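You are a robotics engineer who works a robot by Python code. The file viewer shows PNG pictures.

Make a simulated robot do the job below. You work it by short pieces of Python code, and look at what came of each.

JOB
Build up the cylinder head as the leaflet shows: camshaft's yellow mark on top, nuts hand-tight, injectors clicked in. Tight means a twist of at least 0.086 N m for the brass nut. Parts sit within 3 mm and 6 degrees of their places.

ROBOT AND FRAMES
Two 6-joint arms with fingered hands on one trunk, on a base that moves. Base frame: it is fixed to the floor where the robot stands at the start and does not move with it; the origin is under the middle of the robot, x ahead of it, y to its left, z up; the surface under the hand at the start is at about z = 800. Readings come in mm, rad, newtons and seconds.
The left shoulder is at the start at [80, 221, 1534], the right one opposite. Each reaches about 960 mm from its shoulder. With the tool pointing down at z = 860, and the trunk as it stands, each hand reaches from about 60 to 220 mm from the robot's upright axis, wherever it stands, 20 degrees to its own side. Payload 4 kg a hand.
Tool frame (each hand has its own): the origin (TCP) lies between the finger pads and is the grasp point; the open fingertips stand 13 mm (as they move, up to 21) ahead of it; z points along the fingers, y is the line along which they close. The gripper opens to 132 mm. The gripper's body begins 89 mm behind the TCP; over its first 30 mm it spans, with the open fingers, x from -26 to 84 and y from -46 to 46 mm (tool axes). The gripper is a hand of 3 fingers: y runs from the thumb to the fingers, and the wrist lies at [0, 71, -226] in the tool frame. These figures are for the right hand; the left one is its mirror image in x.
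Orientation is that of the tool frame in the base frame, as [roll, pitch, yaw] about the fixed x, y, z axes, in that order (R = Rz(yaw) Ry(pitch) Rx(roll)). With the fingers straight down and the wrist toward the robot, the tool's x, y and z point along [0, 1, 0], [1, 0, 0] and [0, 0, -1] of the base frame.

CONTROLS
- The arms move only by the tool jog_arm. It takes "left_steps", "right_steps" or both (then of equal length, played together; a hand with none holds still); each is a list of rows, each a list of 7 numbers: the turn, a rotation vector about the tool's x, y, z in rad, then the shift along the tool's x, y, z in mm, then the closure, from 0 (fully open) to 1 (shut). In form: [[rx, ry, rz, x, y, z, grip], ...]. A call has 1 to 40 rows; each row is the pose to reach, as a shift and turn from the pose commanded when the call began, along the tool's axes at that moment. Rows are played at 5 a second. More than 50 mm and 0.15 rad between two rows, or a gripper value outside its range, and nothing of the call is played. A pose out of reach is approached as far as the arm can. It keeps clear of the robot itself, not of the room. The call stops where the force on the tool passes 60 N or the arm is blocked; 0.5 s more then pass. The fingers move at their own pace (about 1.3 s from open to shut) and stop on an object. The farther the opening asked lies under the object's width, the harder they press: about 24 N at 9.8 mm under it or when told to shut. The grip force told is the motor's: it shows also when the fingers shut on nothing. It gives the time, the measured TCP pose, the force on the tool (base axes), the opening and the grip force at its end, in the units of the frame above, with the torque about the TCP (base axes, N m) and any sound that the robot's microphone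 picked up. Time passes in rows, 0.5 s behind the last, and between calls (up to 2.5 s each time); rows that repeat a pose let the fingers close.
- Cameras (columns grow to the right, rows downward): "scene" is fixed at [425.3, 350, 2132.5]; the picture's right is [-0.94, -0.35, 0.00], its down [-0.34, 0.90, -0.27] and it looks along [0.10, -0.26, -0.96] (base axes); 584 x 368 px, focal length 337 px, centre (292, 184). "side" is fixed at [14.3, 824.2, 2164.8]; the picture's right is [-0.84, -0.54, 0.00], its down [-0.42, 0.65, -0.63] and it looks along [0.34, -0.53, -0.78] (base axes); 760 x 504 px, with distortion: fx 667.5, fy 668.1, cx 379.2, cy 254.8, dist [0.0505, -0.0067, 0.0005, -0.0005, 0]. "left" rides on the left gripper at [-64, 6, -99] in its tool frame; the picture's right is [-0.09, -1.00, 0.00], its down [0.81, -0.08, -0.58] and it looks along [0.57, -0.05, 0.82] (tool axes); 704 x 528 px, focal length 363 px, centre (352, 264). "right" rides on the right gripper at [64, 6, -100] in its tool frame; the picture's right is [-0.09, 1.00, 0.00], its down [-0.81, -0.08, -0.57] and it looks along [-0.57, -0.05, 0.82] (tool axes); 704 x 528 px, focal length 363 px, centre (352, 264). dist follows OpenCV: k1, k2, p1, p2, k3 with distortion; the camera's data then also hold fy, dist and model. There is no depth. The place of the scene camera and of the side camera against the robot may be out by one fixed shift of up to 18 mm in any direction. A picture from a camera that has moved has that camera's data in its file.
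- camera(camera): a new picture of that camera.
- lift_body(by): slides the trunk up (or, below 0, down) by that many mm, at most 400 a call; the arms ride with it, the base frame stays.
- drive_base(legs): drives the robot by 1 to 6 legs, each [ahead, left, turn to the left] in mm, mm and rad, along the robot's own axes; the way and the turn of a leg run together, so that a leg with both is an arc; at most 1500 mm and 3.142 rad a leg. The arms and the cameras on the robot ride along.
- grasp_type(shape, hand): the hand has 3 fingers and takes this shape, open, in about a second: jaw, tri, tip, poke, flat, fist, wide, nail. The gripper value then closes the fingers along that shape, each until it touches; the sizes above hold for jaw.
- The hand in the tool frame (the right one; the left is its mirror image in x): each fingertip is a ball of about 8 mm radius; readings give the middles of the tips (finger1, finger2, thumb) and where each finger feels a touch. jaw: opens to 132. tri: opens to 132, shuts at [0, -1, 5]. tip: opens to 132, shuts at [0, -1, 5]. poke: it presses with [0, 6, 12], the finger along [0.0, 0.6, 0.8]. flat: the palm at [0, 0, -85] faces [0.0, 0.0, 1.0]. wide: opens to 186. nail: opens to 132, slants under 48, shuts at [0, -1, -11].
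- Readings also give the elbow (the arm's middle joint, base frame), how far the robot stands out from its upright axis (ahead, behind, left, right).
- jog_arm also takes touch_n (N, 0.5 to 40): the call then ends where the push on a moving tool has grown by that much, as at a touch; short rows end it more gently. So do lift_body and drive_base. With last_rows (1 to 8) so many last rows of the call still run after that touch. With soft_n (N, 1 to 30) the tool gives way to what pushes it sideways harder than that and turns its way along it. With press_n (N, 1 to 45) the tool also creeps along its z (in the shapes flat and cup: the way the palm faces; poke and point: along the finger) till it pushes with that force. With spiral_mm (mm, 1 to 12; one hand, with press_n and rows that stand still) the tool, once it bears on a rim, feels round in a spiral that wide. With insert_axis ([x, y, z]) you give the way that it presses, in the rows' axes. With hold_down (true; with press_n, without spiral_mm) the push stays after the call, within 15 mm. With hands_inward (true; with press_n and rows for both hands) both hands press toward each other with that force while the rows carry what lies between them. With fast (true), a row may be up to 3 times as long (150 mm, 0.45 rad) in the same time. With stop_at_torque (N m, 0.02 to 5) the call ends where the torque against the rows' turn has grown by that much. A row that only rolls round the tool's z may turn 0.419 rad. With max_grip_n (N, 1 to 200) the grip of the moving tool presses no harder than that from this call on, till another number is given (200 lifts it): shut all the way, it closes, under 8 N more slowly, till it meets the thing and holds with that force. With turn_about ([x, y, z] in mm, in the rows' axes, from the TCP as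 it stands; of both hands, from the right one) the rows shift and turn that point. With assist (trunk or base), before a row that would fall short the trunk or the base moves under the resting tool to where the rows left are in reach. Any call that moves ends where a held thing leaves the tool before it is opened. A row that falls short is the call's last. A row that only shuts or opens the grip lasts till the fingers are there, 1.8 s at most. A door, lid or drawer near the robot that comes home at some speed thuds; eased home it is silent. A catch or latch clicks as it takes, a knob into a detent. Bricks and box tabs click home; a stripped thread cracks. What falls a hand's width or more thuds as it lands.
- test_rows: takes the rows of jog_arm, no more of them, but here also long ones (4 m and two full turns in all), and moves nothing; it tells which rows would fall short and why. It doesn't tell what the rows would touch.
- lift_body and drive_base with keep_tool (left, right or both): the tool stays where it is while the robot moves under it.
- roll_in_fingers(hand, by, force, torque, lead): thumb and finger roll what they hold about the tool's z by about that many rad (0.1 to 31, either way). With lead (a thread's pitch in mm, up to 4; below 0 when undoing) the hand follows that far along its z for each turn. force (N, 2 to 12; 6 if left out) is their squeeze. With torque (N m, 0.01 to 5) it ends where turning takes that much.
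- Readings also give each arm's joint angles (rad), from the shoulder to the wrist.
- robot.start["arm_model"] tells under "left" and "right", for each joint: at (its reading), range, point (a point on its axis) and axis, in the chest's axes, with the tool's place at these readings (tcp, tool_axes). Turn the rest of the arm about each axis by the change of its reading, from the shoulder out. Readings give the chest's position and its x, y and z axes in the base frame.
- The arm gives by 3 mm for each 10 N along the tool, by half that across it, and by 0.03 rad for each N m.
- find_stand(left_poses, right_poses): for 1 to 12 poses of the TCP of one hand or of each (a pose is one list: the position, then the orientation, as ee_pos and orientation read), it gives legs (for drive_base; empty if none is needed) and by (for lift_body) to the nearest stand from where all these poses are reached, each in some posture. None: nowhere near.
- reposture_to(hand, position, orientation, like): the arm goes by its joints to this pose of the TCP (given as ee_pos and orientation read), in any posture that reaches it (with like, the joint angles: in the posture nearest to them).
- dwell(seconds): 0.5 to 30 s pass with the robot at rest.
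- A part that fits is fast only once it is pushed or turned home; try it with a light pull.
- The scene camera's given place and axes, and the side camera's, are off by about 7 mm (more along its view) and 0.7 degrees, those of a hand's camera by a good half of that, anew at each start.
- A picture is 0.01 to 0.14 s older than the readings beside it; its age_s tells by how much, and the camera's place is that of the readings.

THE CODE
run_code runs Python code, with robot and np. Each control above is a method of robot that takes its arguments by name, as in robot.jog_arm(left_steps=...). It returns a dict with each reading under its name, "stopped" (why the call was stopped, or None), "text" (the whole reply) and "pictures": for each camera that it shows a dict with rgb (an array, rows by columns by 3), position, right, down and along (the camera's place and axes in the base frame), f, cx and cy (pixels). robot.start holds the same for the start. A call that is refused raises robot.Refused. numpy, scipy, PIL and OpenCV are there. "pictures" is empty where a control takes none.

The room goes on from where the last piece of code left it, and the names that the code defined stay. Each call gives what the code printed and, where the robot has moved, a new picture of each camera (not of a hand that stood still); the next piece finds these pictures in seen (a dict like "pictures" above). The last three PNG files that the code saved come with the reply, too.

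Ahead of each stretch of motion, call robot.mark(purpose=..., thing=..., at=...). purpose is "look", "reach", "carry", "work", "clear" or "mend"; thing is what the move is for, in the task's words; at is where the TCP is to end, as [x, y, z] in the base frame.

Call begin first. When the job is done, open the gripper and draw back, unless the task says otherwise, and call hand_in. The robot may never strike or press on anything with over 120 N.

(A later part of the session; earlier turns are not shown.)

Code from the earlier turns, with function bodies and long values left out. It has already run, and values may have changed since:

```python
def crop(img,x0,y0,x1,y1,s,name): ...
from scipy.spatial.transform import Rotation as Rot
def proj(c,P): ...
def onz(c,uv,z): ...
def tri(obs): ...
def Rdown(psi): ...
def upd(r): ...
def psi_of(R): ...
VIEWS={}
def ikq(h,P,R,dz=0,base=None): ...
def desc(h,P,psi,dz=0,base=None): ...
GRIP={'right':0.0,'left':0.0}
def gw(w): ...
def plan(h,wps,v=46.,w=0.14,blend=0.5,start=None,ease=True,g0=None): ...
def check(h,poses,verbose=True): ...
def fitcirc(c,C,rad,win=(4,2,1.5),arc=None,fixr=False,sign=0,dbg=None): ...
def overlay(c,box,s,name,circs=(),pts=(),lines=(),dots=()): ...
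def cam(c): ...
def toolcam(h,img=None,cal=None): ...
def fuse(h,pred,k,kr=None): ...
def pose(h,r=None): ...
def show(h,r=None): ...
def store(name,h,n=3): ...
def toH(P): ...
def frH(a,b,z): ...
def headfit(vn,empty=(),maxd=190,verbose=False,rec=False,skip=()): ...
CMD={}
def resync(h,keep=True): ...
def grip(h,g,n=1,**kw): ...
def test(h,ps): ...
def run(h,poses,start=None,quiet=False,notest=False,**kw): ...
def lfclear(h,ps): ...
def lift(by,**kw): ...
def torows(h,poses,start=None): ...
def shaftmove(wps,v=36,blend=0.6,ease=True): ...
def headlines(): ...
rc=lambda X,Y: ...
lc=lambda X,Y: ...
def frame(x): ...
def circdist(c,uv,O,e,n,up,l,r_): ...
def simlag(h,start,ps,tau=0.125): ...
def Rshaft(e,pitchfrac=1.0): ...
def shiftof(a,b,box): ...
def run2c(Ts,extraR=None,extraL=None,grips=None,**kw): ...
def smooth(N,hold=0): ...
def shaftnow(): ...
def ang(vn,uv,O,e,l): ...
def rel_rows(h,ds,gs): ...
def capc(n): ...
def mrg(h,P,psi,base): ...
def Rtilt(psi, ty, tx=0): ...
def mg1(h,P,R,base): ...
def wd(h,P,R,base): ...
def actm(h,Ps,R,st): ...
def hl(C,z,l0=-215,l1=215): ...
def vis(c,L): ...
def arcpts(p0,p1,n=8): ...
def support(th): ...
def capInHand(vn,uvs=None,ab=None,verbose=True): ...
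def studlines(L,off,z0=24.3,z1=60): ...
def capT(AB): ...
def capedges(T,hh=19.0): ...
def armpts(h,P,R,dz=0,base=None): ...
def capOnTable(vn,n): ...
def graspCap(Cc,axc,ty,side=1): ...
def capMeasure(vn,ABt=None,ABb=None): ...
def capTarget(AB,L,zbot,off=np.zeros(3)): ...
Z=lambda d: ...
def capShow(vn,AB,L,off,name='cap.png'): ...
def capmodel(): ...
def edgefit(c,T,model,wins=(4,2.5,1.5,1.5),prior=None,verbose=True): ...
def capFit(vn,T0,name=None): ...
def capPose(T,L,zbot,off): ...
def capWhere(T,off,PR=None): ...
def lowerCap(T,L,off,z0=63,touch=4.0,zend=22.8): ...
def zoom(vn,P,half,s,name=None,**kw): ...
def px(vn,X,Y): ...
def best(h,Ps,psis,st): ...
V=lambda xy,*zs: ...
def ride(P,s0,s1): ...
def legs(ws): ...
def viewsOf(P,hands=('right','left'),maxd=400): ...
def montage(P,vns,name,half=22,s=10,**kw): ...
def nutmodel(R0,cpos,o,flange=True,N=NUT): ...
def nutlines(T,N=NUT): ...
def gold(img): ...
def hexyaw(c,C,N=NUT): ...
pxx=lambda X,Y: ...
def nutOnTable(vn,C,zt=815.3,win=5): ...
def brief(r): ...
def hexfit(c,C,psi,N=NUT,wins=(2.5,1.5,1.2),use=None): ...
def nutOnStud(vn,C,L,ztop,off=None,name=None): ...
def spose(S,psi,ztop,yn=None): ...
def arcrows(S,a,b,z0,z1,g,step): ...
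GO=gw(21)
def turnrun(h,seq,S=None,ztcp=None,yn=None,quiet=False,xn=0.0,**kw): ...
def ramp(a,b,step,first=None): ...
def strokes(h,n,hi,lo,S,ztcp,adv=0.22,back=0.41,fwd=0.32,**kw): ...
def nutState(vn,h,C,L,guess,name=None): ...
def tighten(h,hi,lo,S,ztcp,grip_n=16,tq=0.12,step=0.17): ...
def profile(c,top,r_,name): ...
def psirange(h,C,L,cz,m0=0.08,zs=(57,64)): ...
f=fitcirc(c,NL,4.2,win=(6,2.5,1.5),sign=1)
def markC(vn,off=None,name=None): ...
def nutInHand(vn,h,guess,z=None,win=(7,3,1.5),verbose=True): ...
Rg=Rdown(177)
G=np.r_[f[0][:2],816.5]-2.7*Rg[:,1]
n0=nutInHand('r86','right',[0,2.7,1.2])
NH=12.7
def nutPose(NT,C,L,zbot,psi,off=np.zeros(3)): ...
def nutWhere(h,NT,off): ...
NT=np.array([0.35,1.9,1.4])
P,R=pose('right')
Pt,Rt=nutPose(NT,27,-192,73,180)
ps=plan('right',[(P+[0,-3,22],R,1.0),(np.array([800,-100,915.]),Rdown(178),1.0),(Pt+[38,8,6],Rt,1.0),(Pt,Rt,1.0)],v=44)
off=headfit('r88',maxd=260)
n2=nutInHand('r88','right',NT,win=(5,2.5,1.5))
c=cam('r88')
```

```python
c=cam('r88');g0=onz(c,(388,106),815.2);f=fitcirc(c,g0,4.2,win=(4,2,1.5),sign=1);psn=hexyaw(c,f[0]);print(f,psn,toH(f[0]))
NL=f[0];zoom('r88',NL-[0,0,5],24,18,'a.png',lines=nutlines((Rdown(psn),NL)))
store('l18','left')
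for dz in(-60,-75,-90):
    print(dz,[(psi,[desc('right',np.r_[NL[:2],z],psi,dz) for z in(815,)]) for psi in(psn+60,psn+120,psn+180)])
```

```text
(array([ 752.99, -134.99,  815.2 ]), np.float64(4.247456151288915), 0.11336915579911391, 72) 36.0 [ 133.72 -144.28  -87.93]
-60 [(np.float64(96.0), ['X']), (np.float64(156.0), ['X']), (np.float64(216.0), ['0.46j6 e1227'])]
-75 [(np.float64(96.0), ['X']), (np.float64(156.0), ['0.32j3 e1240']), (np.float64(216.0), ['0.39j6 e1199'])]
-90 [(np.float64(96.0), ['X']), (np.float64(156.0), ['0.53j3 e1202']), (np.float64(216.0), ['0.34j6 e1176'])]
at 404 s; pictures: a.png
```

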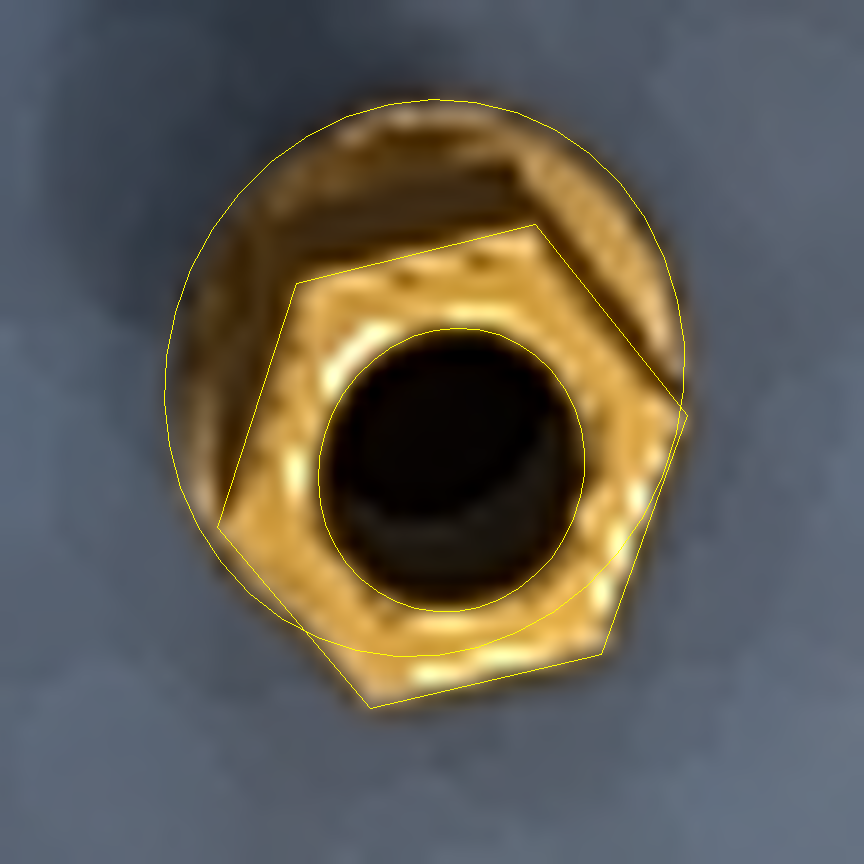

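```python
TX=-4.0
def nutGrasp(N_,psi,dz=0.0,yn=2.6):
    R=Rtilt(psi,0,TX);return np.r_[N_[:2],N_[2]+0.3+dz]-yn*Rdown(psi)[:,1],R
robot.mark(purpose='mend',thing='brass nut',at=[755,-136,816])
lift(-80);show('right')
G,Rg=nutGrasp(NL,157,dz=19)
ps=plan('right',[(G,Rg,gw(23))],v=12,w=0.11);check('right',ps)
r=run('right',ps);store('r89','right')
c=cam('r89');f=fitcirc(c,NL,4.2,win=(6,2.5,1.5),sign=1);print(f)
c0=cam('r88');print(tri([(c0,proj(c0,NL)[0]),(c,proj(c,f[0])[0])]))
```

```text
lift None [43.2, -175.9, 1494.7] [-748.0, 92.0] 405.9
right t 405.9 stop: None P [ 776.11 -113.77  851.24] psi 178.47 z [0.0091, 0.0039] inn [ 0.1 -0.5 -0.6] F [0.6, -0.7, 0.2] T [0.05, -0.06, -0.05] w 0.1 gf 5.4
   tips [[11.5, 2.6, 5.1], [-11.1, 3.0, 5.3], [0.3, -4.6, 2.8]] chest z 1494.7 {}
5 rows; min margin 0.55 j3 at row 4; elbow min 1209; max joint step 0.11
right t 409.7 stop: None P [ 755.43 -136.12  834.57] psi 156.99 z [-0.0641, 0.0287] inn [ 0.1  -0.26  0.15] F [0.0, -0.1, 0.2] T [0.0, 0.03, 0.01] w 22.0 gf 0.0
   tips [[11.8, 19.0, 5.6], [-11.9, 20.5, 6.5], [0.2, -20.2, 4.4]] chest z 1494.8 {}
(array([ 752.62, -136.35,  815.2 ]), np.float64(4.187313298501312), 0.14090235421481, 72)
(array([ 753.04, -134.5 ,  812.05]), [np.float64(0.30316273113297293), np.float64(0.30316273113315567)])
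at 410 s; pictures: scene, right, left, side
```

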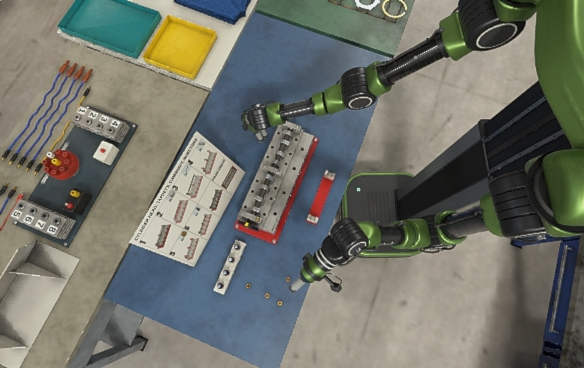

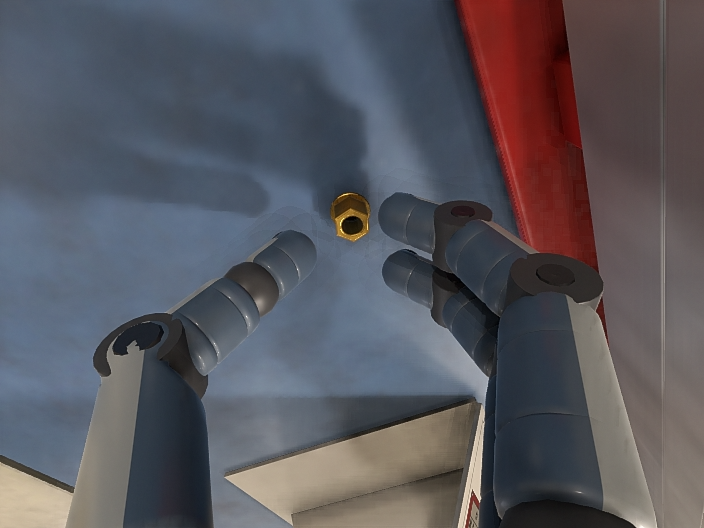

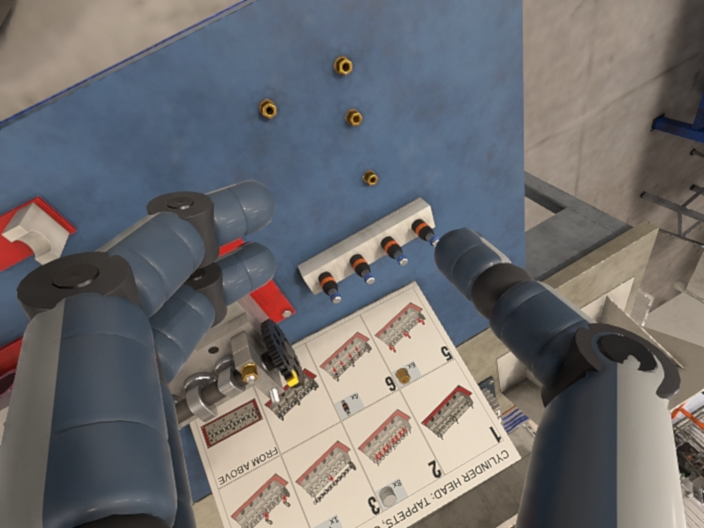

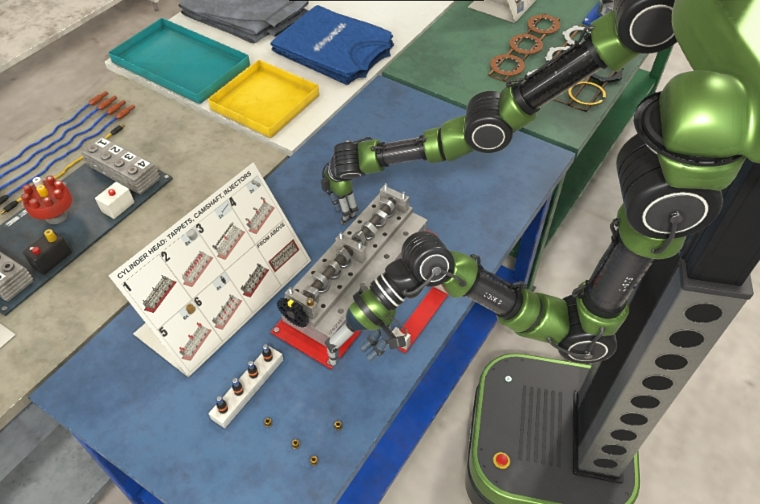

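```python
store('l19','left')
def nutLevel(vn,h,guess_tool,ztop=None,win=(7,3,1.5),verbose=True):
    """hole of a level nut, seen from a leaning hand; returns it in the tool frame"""
    c=cam(vn);P,R=VIEWS[vn]['pose'];G=P+R@np.array(guess_tool,float)
    if ztop is not None: G[2]=ztop
    f=fitcirc(c,G,4.3,win=win,sign=1)
    if f is None: print('no nut');return None
    t=R.T@(f[0]-P)
    if verbose: print(vn,'nut hole in tool',np.round(t,2),np.round(f[1:],2).tolist())
    return t
NL=f[0]+[0.1,0.2,0]
ps=[(*nutGrasp(NL,157,dz=d),gw(23)) for d in(14,9,5,2.5,0.5,-1,-2.5)]
r=run('right',ps,touch_n=2.0);store('r90','right');n0=nutLevel('r90','right',[0,2.6,0.3],815.0)
```

```text
right t 411.5 stop: stopped in row 7 (right hand): the force on the tool changed by as much as was asked; the commanded pose now lies on the row's line, as far along as the tool got P [ 755.65 -136.87  816.69] psi 157.00 z [-0.0642, 0.0279] inn [ 0.74  0.72 -1.11] F [-0.8, 0.3, 0.7] T [0.0, 0.02, 0.01] w 21.5 gf 0.0
   tips [[11.9, 20.3, 4.7], [-11.9, 20.5, 6.5], [0.2, -20.2, 4.4]] chest z 1494.8 {'right_touch': [None, None, [1.7, -22.8, 14.5]], 'stopped in row 7 (right hand)': "the force on the tool changed by as much as was asked; the commanded pose now lies on the row's line, as far along as the tool got"}
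r90 nut hole in tool [0.21 3.22 1.92] [4.21, 0.14, 72.0]
at 412 s; pictures: scene, right, side
```

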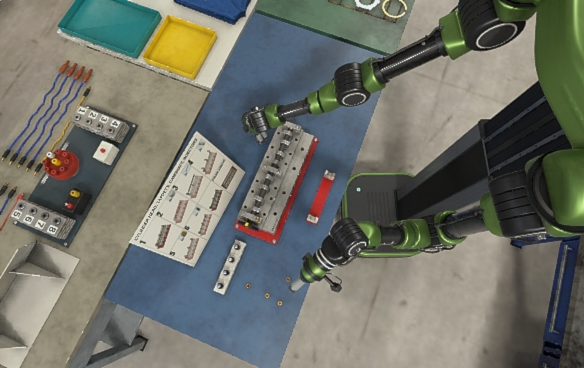

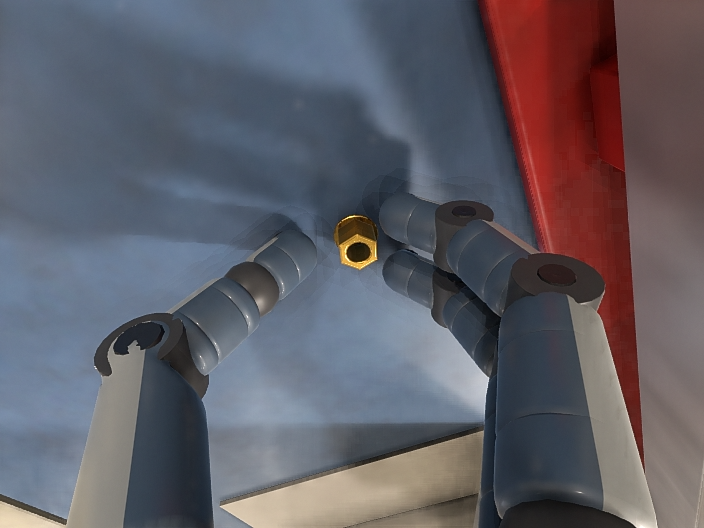

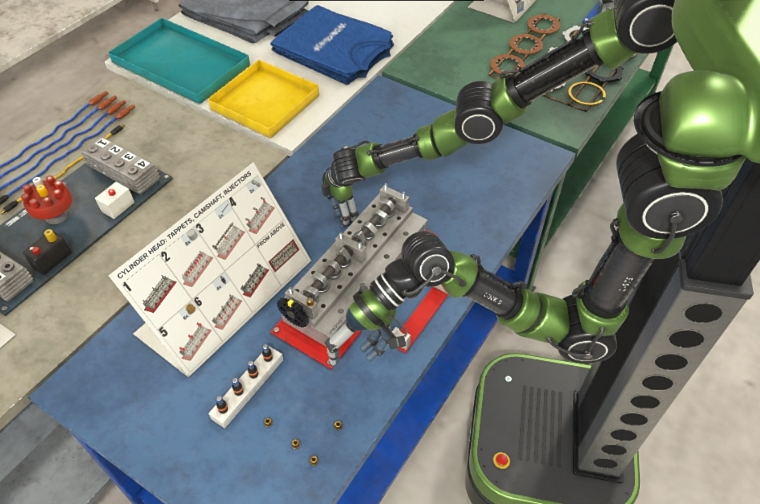

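```python
def closeNut(h,dz=1.5,n=5):
    P,R=pose(h);ps=[(P-[0,0,dz*.4],R,gw(13)),(P-[0,0,dz],R,gw(8))]
    rows=torows(h,ps);rows.append(rows[-1][:6]+[1.0]);Pc,Rc=CMD[h]
    r=upd(robot.jog_arm(**{h+'_steps':rows},max_grip_n=n));GRIP[h]=1.0
    if r['stopped']: resync(h)
    else: CMD[h]=(Pc+Rc@rows[-1][3:6],Rc@Rot.from_rotvec(rows[-1][:3]).as_matrix());fuse(h,ps[-1][:2],np.full(3,0.25))
    show(h);return r
r=closeNut('right');store('r91','right');n1=nutLevel('r91','right',n0,814.8)
crop(VIEWS['r91']['rgb'],250,160,470,330,6,'nR.png')
for vn,zt_,ps_ in(('r90',815.,36),('r86',815.,48),('r68',815.3,2),('r84',None,36)):
    c=cam(vn)
    if zt_ is None: G=frH(-26.5,192.2,55.7)
    else: P,R=VIEWS[vn]['pose'];G=fitcirc(c,np.r_[(P+R@[0,2.6,0])[:2],zt_],4.2,win=(7,3,1.5),sign=1)[0]
    print(vn,hexfit(c,G,ps_))
```

```text
right t 414.6 stop: None P [ 755.4  -136.97  815.19] psi 157.00 z [-0.0642, 0.0283] inn [-1.03 -0.4  -0.01] F [0.4, 0.2, 0.3] T [0.0, -0.02, -0.02] w 9.1 gf 5.8
   tips [[11.8, 11.2, 5.8], [-12.0, 11.1, 4.1], [0.0, -10.3, 2.6]] chest z 1494.8 {'right_touch': [[6.8, 6.8, 4.4], [-6.1, 8.6, 4.2], [-0.6, -2.5, 3.5]]}
r91 nut hole in tool [-0.06  3.94  0.67] [4.39, 0.26, 69.0]
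r90 (array([ 752.44, -135.8 ,  815.  ]), np.float64(36.00130362078184), np.float64(6.356160475129563), 0.06509335413791639, 42)
r86 (array([861.31, -47.29, 815.  ]), np.float64(47.5060668971193), np.float64(6.436446425636615), 0.053203209989205025, 41)
r68 (array([ 459.08, -271.  ,  815.3 ]), np.float64(5.528214596206474), np.float64(6.515634881903175), 0.11316308842830258, 13)
r84 (array([599.41, 204.56, 958.83]), np.float64(36.071303789053104), np.float64(6.501588695392533), 0.04987164597639193, 36)
at 415 s; pictures: scene, right, side, nR.png
```

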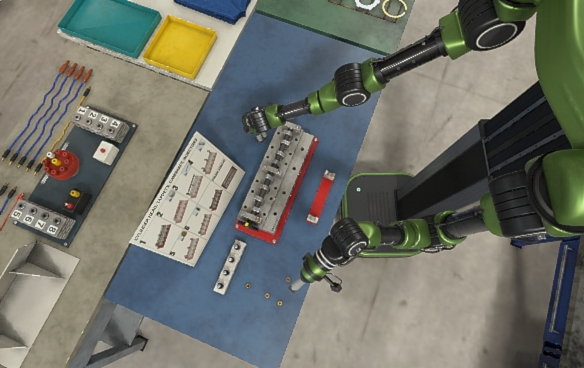

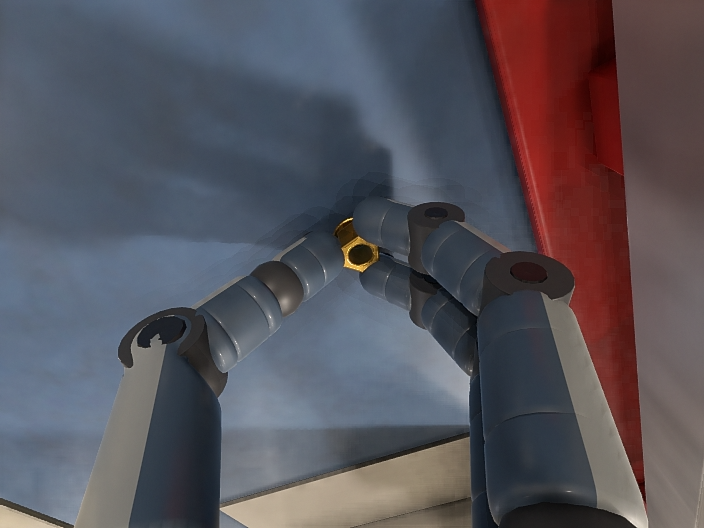

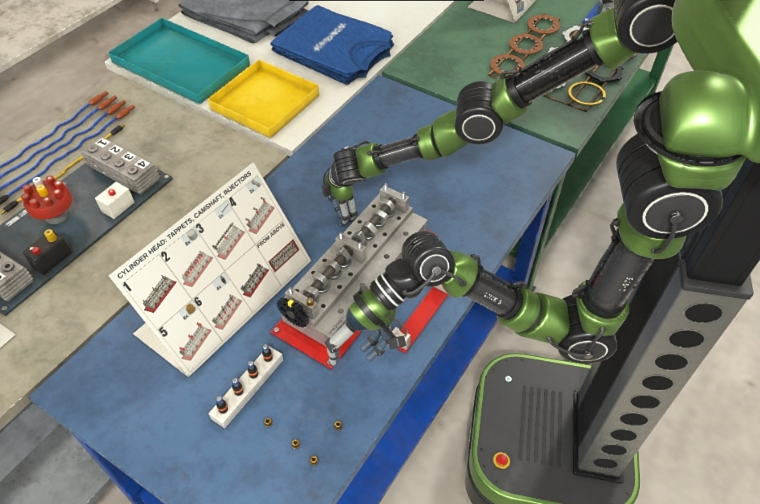

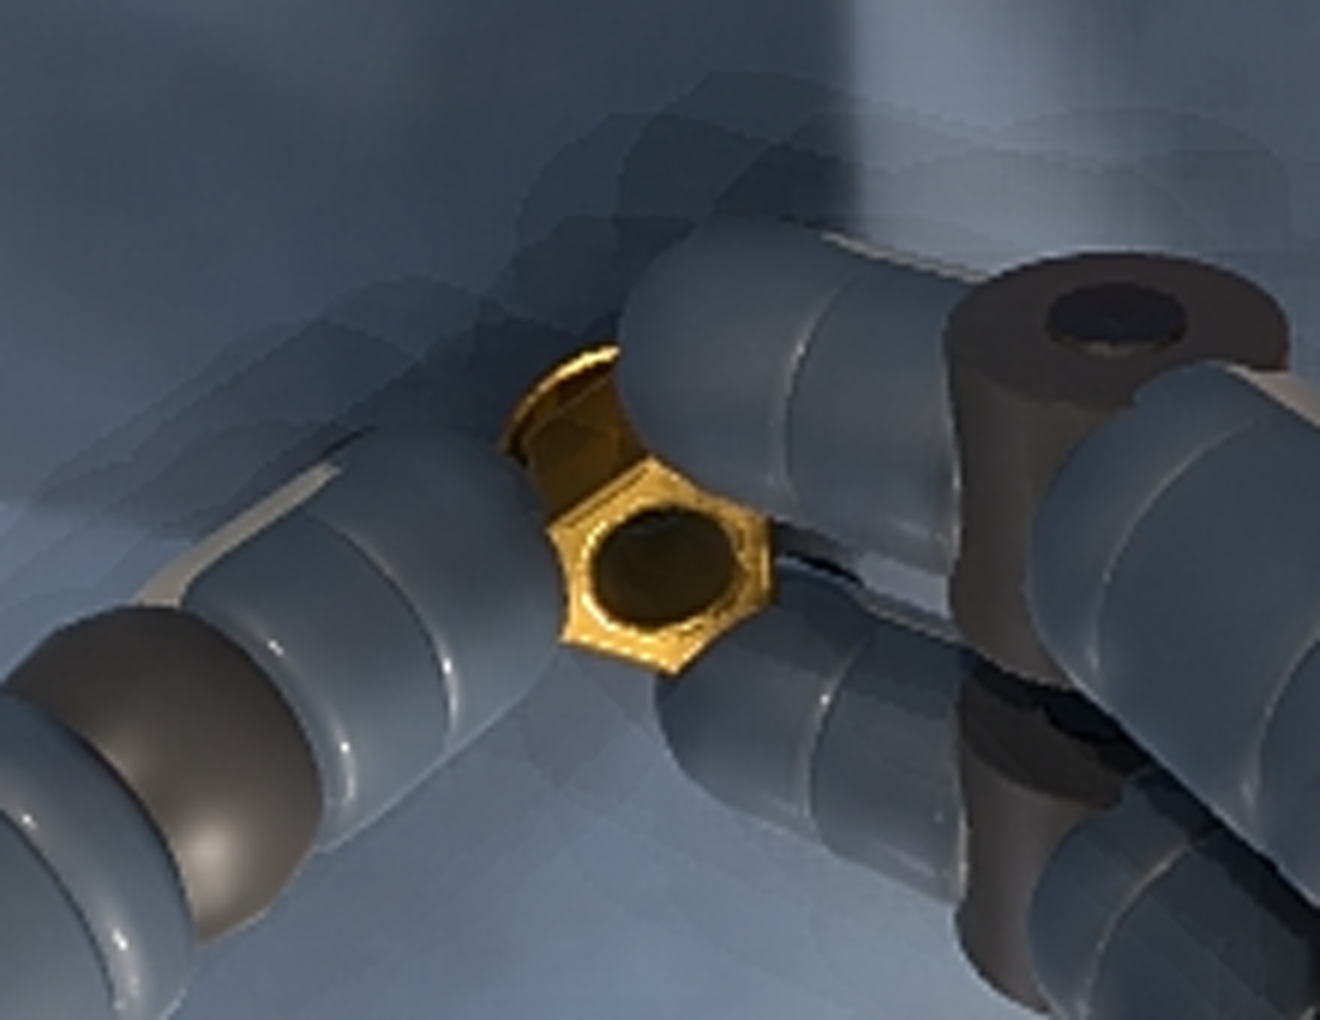

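```python
def nutPose(NT,C,L,zbot,psi,off=np.zeros(3)):
    R=Rtilt(psi,0,TX);return frH(C,L,zbot+NH)+off-R@NT,R
def nutWhere(h,NT,off):
    P,R=pose(h);return np.round(toH(P+R@NT-[0,0,NH]-off),2)
NT=n1.copy();P,R=pose('right');Pt,Rt=nutPose(NT,27,0,67,202)
up=[(P+[0,0,d],R,1.0) for d in(6,16)]
ps=up+plan('right',[(P+[-4,4,50],Rtilt(160,0,TX),1.0),(np.array([715,-70,955.]),Rtilt(180,0,TX),1.0),(Pt+[16,-18,10],Rtilt(198,0,TX),1.0),(Pt,Rt,1.0)],v=34,start=up[-1][:2]);check('right',ps)
for p,r_,g in ps: print(np.round(toH(p)),round(psi_of(r_),1),round(lfclear('right',[(p,r_,g)])))
robot.mark(purpose='carry',thing='brass nut',at=[float(x) for x in np.round(Pt-[0,0,20])])
r=run('right',ps)
if not r['stopped']:
    store('r92','right');off=headfit('r92',maxd=260);n2=nutLevel('r92','right',NT,win=(5,2.5,1.5));print(nutWhere('right',n2,off))
    c=cam('r92');overlay(c,(250,160,470,330),6,'nR.png',lines=studlines(0,off,43.3,61.2));None
```

```text
11 rows; min margin 0.19 j6 at row 10; elbow min 1171; max joint step 0.19
[ 136. -146.  -82.] 157.0 112
[ 136. -146.  -72.] 157.0 113
[ 133. -143.  -53.] 158.9 114
[ 126. -132.  -24.] 163.3 113
[ 115. -115.    2.] 168.9 111
[105. -97.  28.] 174.6 108
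[ 92. -78.  51.] -179.4 102
[ 76. -55.  67.] -172.9 104
[ 58. -31.  81.] -166.2 116
[39. -8. 83.] -160.1 133
[31.  2. 80.] -158.0 139
right t 418.0 stop: None P [652.67  12.51 983.86] psi -158.00 z [-0.064, -0.0238] inn [-0.35 -0.5   0.92] F [-0.4, 0.1, -0.5] T [-0.04, -0.03, -0.01] w 7.4 gf 5.2
   tips [[12.1, 10.5, 4.2], [-11.6, 10.8, 3.4], [-0.1, -9.1, 2.5]] chest z 1494.2 {'right_touch': [[5.3, 7.1, 3.9], [-5.1, 7.8, 4.0], [0.2, -2.3, 2.6]]}
   headfit [-0.47  0.19  0.79] yaw -0.00 deg ['h3a', 'h3b', 'h4a', 'h5b', 'h6a', 'h6b', 'i2', 'i4'] rms 0.15 
r92 nut hole in tool [0.91 3.78 0.65] [4.53, 0.49, 68.0]
[27.77 -1.35 66.85]
at 418 s; pictures: scene, right, side, nR.png
```

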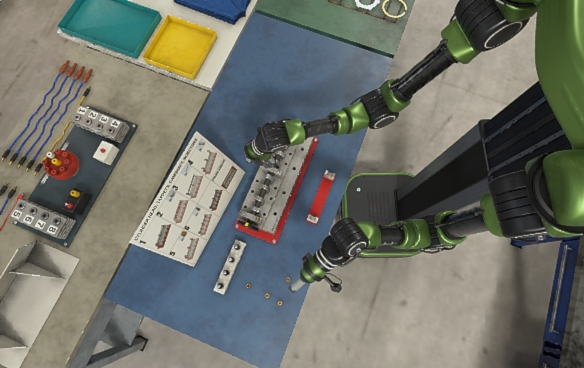

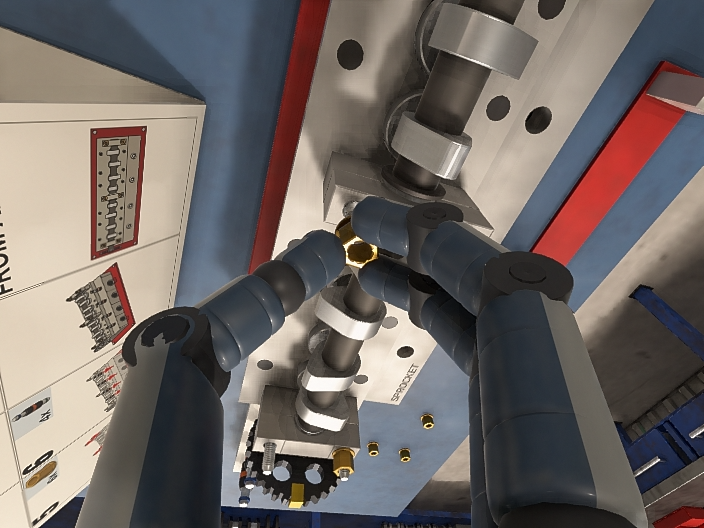

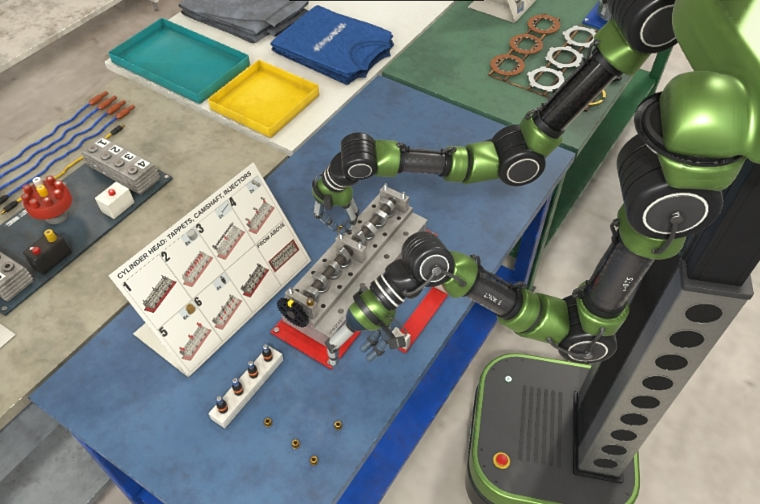

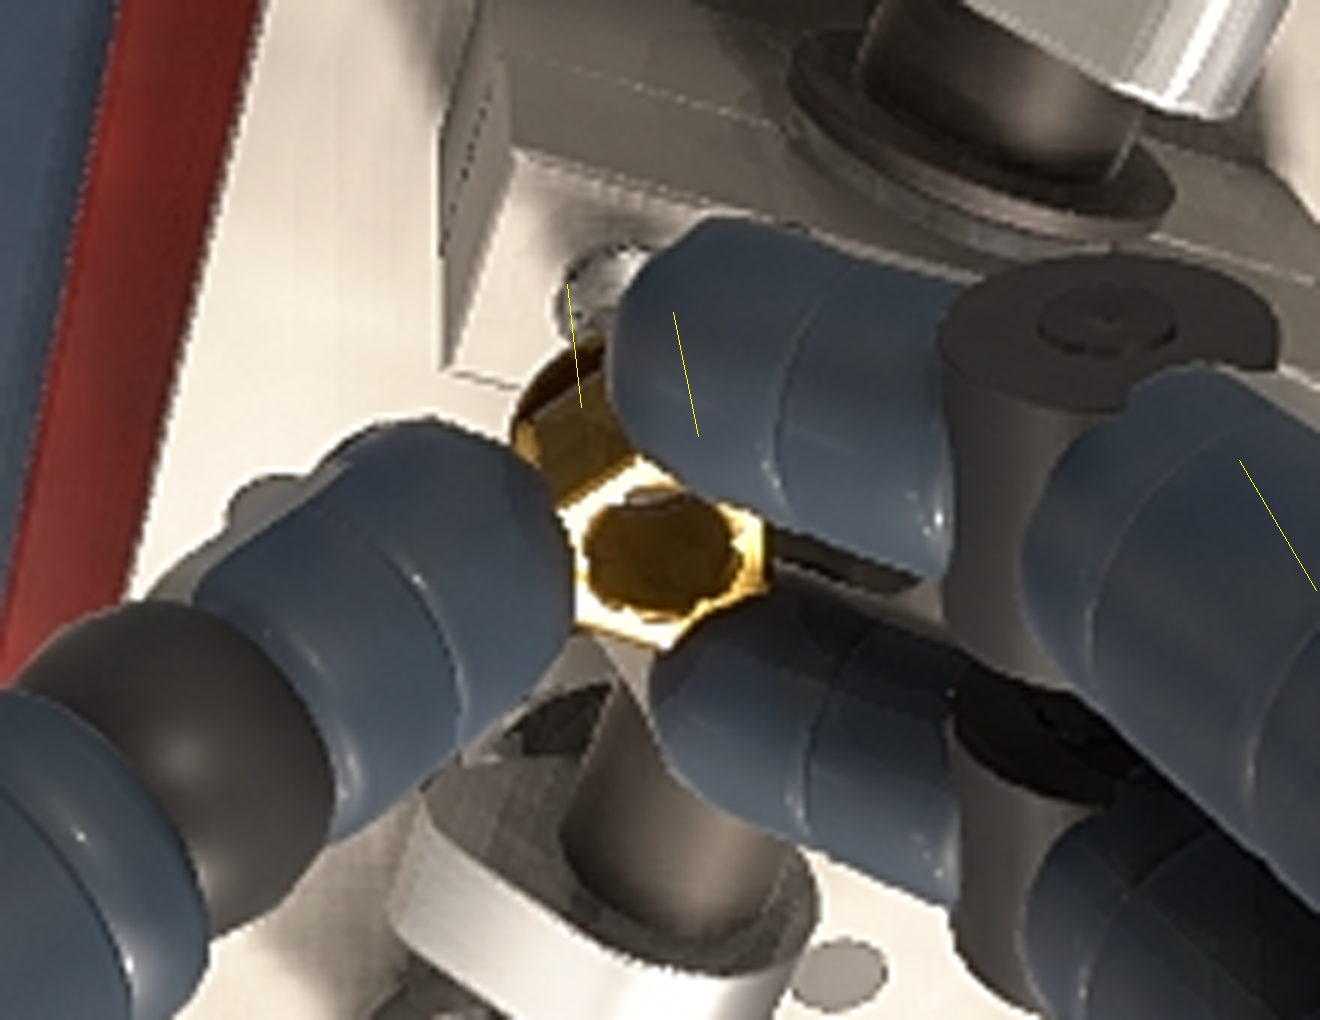

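```python
NT=np.array([0.3,3.8,1.5])
ps=[(*nutPose(NT,27,0.2,z,202,off),1.0) for z in(64,61.5,59,56,53,50,47.5)]
r=run('right',ps,touch_n=4.0);print('nut bottom',nutWhere('right',NT,off))
store('r93','right');off2=headfit('r93',maxd=260);print(nutWhere('right',NT,off2));nutLevel('r93','right',NT,win=(5,2.5,1.5))
crop(VIEWS['r93']['rgb'],250,160,470,330,6,'nR.png')
```

```text
right t 419.7 stop: None P [652.38  13.47 965.46] psi -158.00 z [-0.0645, -0.0253] inn [ 0.7  -0.41  0.52] F [2.7, -1.0, 3.2] T [-0.04, 0.03, -0.03] w 7.4 gf 5.3
   tips [[11.9, 10.6, 5.1], [-11.6, 10.8, 3.4], [-0.1, -9.1, 2.5]] chest z 1494.3 {'right_touch': [[6.2, 6.9, 3.7], [-5.9, 7.1, 4.1], [0.2, -2.8, 3.0]]}
nut bottom [27.14  0.12 47.6 ]
   headfit [-0.71  0.09 -0.92] yaw -0.00 deg ['h3a', 'h3b', 'h5b', 'h6a', 'h6b', 'i2', 'i4'] rms 0.20 
[27.38  0.22 49.32]
r93 nut hole in tool [0.22 3.78 1.5 ] [4.62, 0.47, 68.0]
at 420 s; pictures: scene, right, side, nR.png
```

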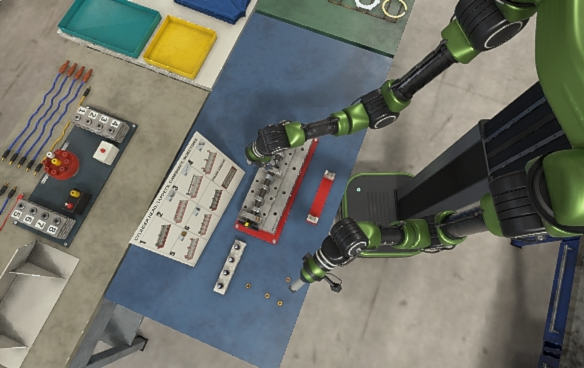

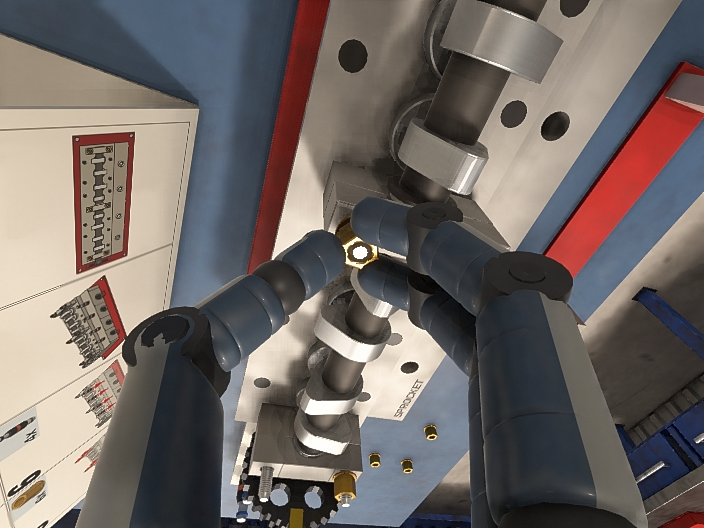

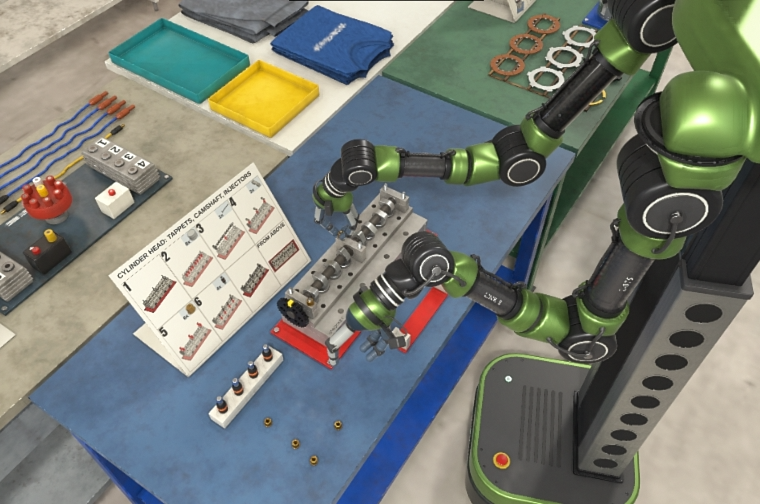

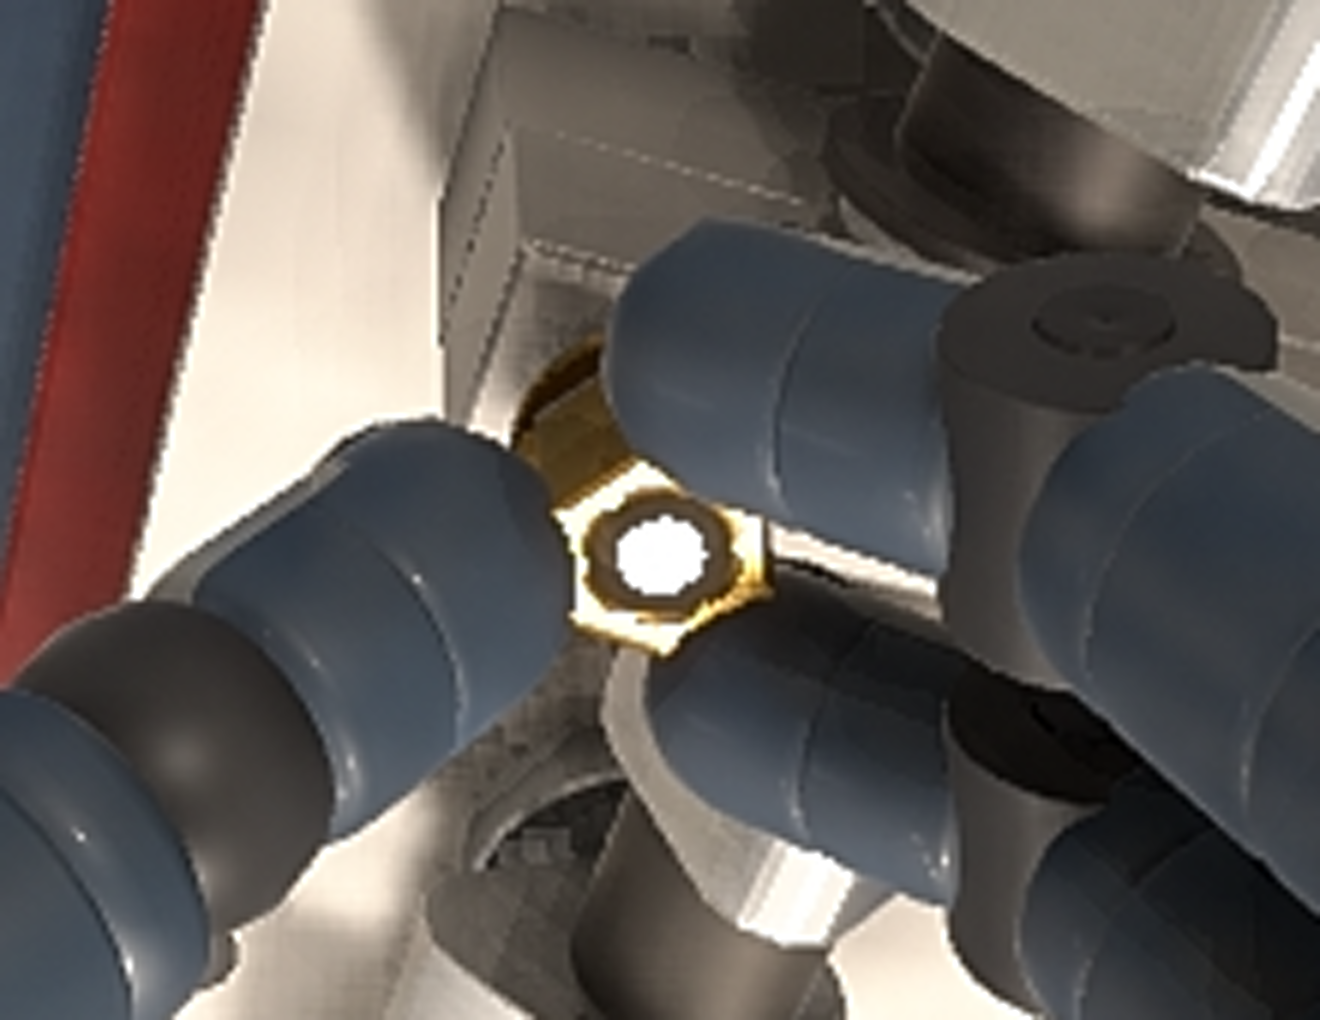

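```python
def strokes(h,n,hi,lo,S,ztcp,adv=0.38,back=0.41,fwd=0.36,**kw):
    p0=psi_of(pose(h)[1]);p0=lo+((p0-lo+180)%360-180);seq=[]
    for i in range(n):
        seq+=[(None if i==0 else lo,1 if i else 0,0,GO)]
        seq+=[(a,1,0,GO) for a in (ramp(p0,hi,back,0.12) if i==0 else ramp(lo,hi,back))]
        seq+=[(hi,1,0,1.0)]+[(a,1,0,1.0) for a in ramp(hi,lo,fwd)]
    assert len(seq)<=40,len(seq)
    return turnrun(h,seq,S,ztcp-adv*(n-1)/2,**kw)
robot.mark(purpose='work',thing='brass nut',at=[650,12,960])
S,out,fl=nutOnStud('r93',27,0,61.2,off2)
P,R=pose('right')
r=turnrun('right',[(a,1,0,1.0) for a in ramp(202,102,0.3,0.1)],S,P[2],yn=3.6,xn=0.2,press_n=3)
S,out,fl=nutState('r94','right',27,0,0.4,'a.png')
if not r['stopped']:
    r=strokes('right',3,203,101,S,S[2]-out+1.0,max_grip_n=10,stop_at_torque=0.12)
    S,out,fl=nutState('r95','right',27,0,out+1.2,'b.png')
```

```text
r93 stud [27.06  0.66 61.2 ] r 2.63 | stud stands out 0.27 side 0.23 flats 22.8 af 12.49 res 0.04 n 9
right t 421.8 stop: None P [649.52   8.05 964.72] psi 102.02 z [-0.0003, -0.0029] inn [ 0.57 -0.12  0.06] F [0.0, -3.6, 2.8] T [-0.01, 0.02, 0.01] w 6.3 gf 5.4
   tips [[12.3, 10.0, 4.3], [-12.0, 10.8, 4.7], [0.5, -9.5, 3.3]] chest z 1494.2 {'right_touch': [[6.1, 6.6, 6.8], [-5.9, 6.1, 7.2], [1.0, -3.0, 2.9]]}
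   took 2.1 s
   headfit [-0.93  0.42 -0.11] yaw -0.17 deg ['h1a', 'h2a', 'h3a', 'h3b', 'h4b', 'h5a', 'h5b', 'h6a'] rms 0.74 
r94 stud [27.25 -0.51 61.2 ] r 2.48 | stud stands out 0.83 side 0.03 flats 46.6 af 12.88 res 0.08 n 25
right t 436.9 stop: None P [649.     8.18 963.49] psi 101.02 z [-0.002, -0.001] inn [-0.1  -1.41 -1.46] F [-1.1, -1.8, -2.0] T [-0.01, -0.02, 0.01] w 3.5 gf 10.2
   tips [[11.8, 7.9, 4.8], [-12.5, 9.3, 5.4], [0.9, -9.5, 4.1]] chest z 1495.1 {'right_touch': [[7.4, 7.3, 11.2], [-6.8, 7.4, 7.5], [0.4, -2.4, 4.3]]}
   took 15.1 s
   headfit [-0.35  0.41  1.58] yaw -0.08 deg ['h1a', 'h2a', 'h3a', 'h3b', 'h4a', 'h4b', 'h5a', 'h5b', 'h6a'] rms 0.38 
r95 stud [27.19 -0.2  61.2 ] r 2.51 | stud stands out 1.52 side 0.03 flats 50.1 af 13.07 res 0.07 n 31
at 437 s; pictures: scene, right, side, a.png, b.png
```

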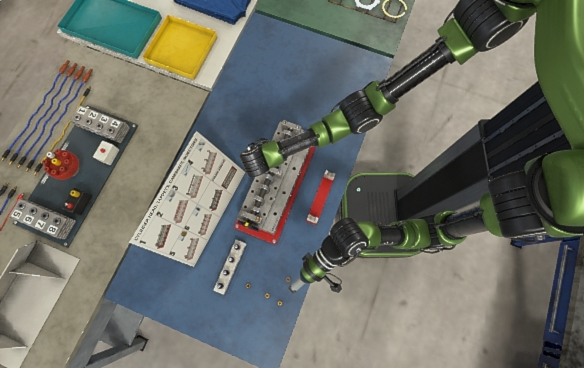

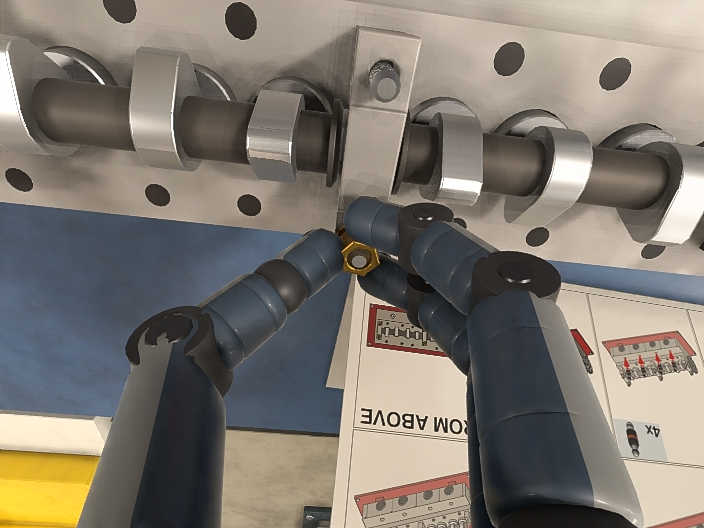

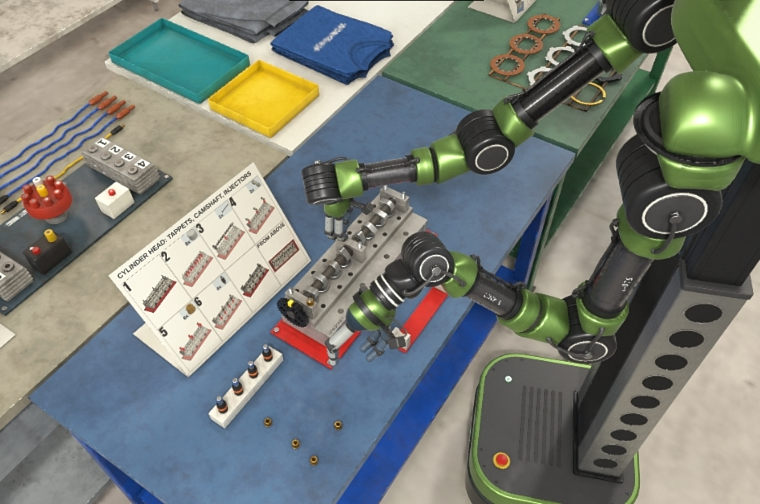

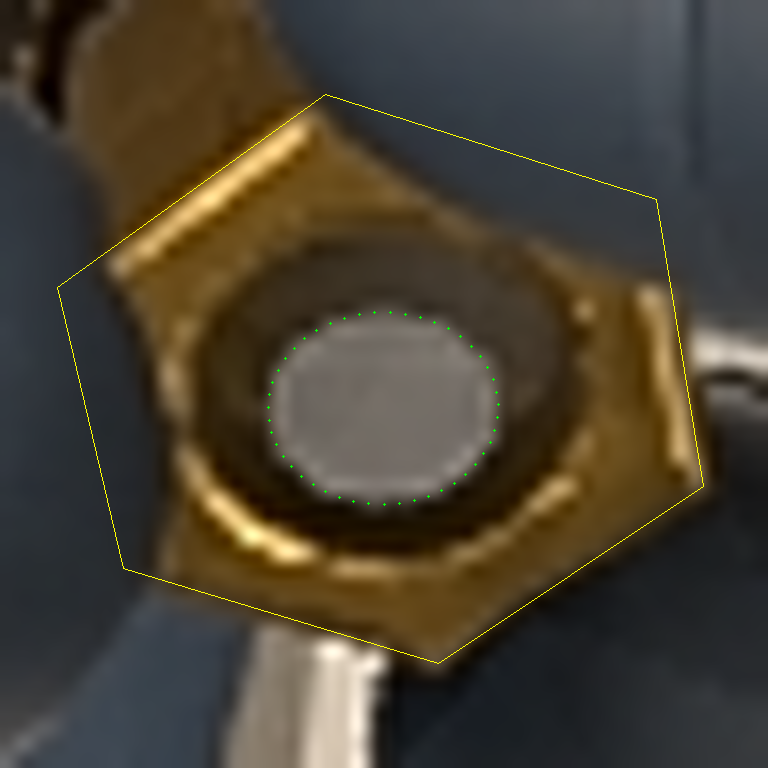

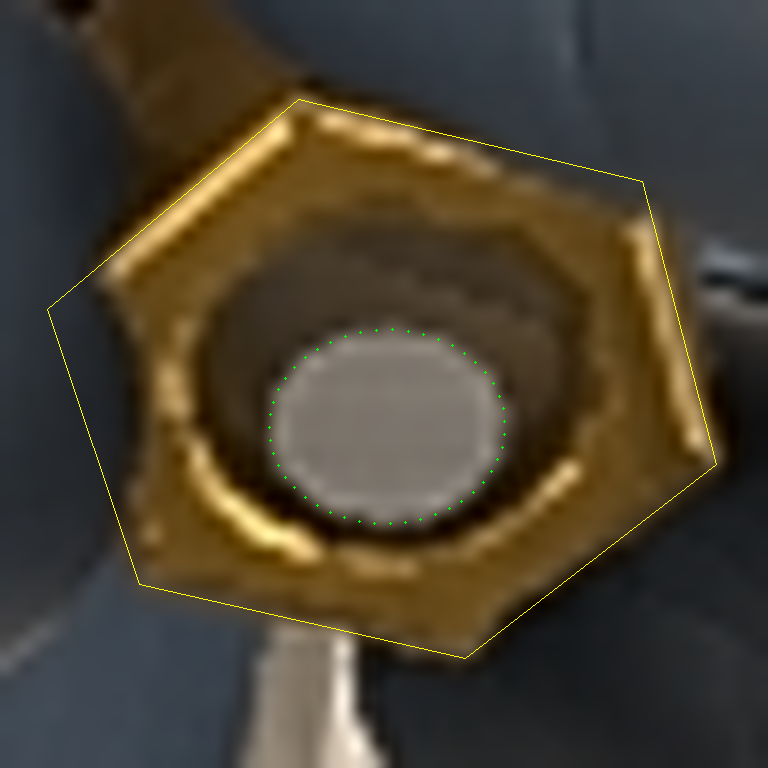

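```python
def prof(a,b,steps):
    s=np.cumsum(steps);return [a+(b-a)*x/s[-1] for x in s]
seq=[(None,0,0,GO)]+[(a,1,0,GO) for a in prof(101,203,[.12,.415,.415,.415,.415])]
r=turnrun('right',seq,S,S[2]-out+0.9)
S1,o1,f1=nutState('r96','right',27,0,out,'a.png')
seq=[(None,0,0,1.0)]+[(a,0,0,1.0) for a in prof(203,101,[.41,.41,.41,.41,.12,.02])]+[(101,0,0,GO)]
r=turnrun('right',seq,max_grip_n=10)
S,out,fl=nutState('r97','right',27,0,out+.4,'b.png')
```

```text
right t 439.6 stop: None P [651.81  13.04 966.06] psi -157.07 z [0.0005, -0.0] inn [0.8  0.99 2.22] F [0.0, -0.1, 0.0] T [-0.02, 0.01, 0.02] w 21.4 gf 0.0
   tips [[12.2, 18.0, 5.7], [-11.9, 17.5, 4.6], [-0.6, -19.8, 3.5]] chest z 1495.2 {}
   took 2.7 s
   headfit [-0.38 -0.7  -1.52] yaw 0.06 deg ['h3a', 'h3b', 'h5a', 'h5b', 'h6a', 'h6b', 'i2', 'i4'] rms 0.09 
r96 stud [27.18  0.32 61.2 ] r 2.60 | stud stands out 1.83 side 0.08 flats 50.2 af 12.75 res 0.06 n 29
right t 444.1 stop: None P [649.96   9.28 965.88] psi 101.00 z [-0.0007, -0.0008] inn [ 0.33 -0.15 -0.52] F [-0.2, 0.4, 0.1] T [-0.01, -0.01, 0.03] w 19.7 gf 0.0
   tips [[12.2, 18.0, 5.7], [-11.9, 17.5, 4.6], [-0.1, -19.9, 5.5]] chest z 1495.2 {}
   took 4.5 s
   headfit [-0.04 -0.51  0.71] yaw -0.01 deg ['h1a', 'h2a', 'h3a', 'h3b', 'h4b', 'h5a', 'h5b', 'h6a'] rms 0.45 
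r97 stud [27.27 -0.33 61.2 ] r 2.47 | stud stands out 2.28 side 0.05 flats 38.3 af 12.58 res 0.08 n 39
at 444 s; pictures: scene, right, side, a.png, b.png
```

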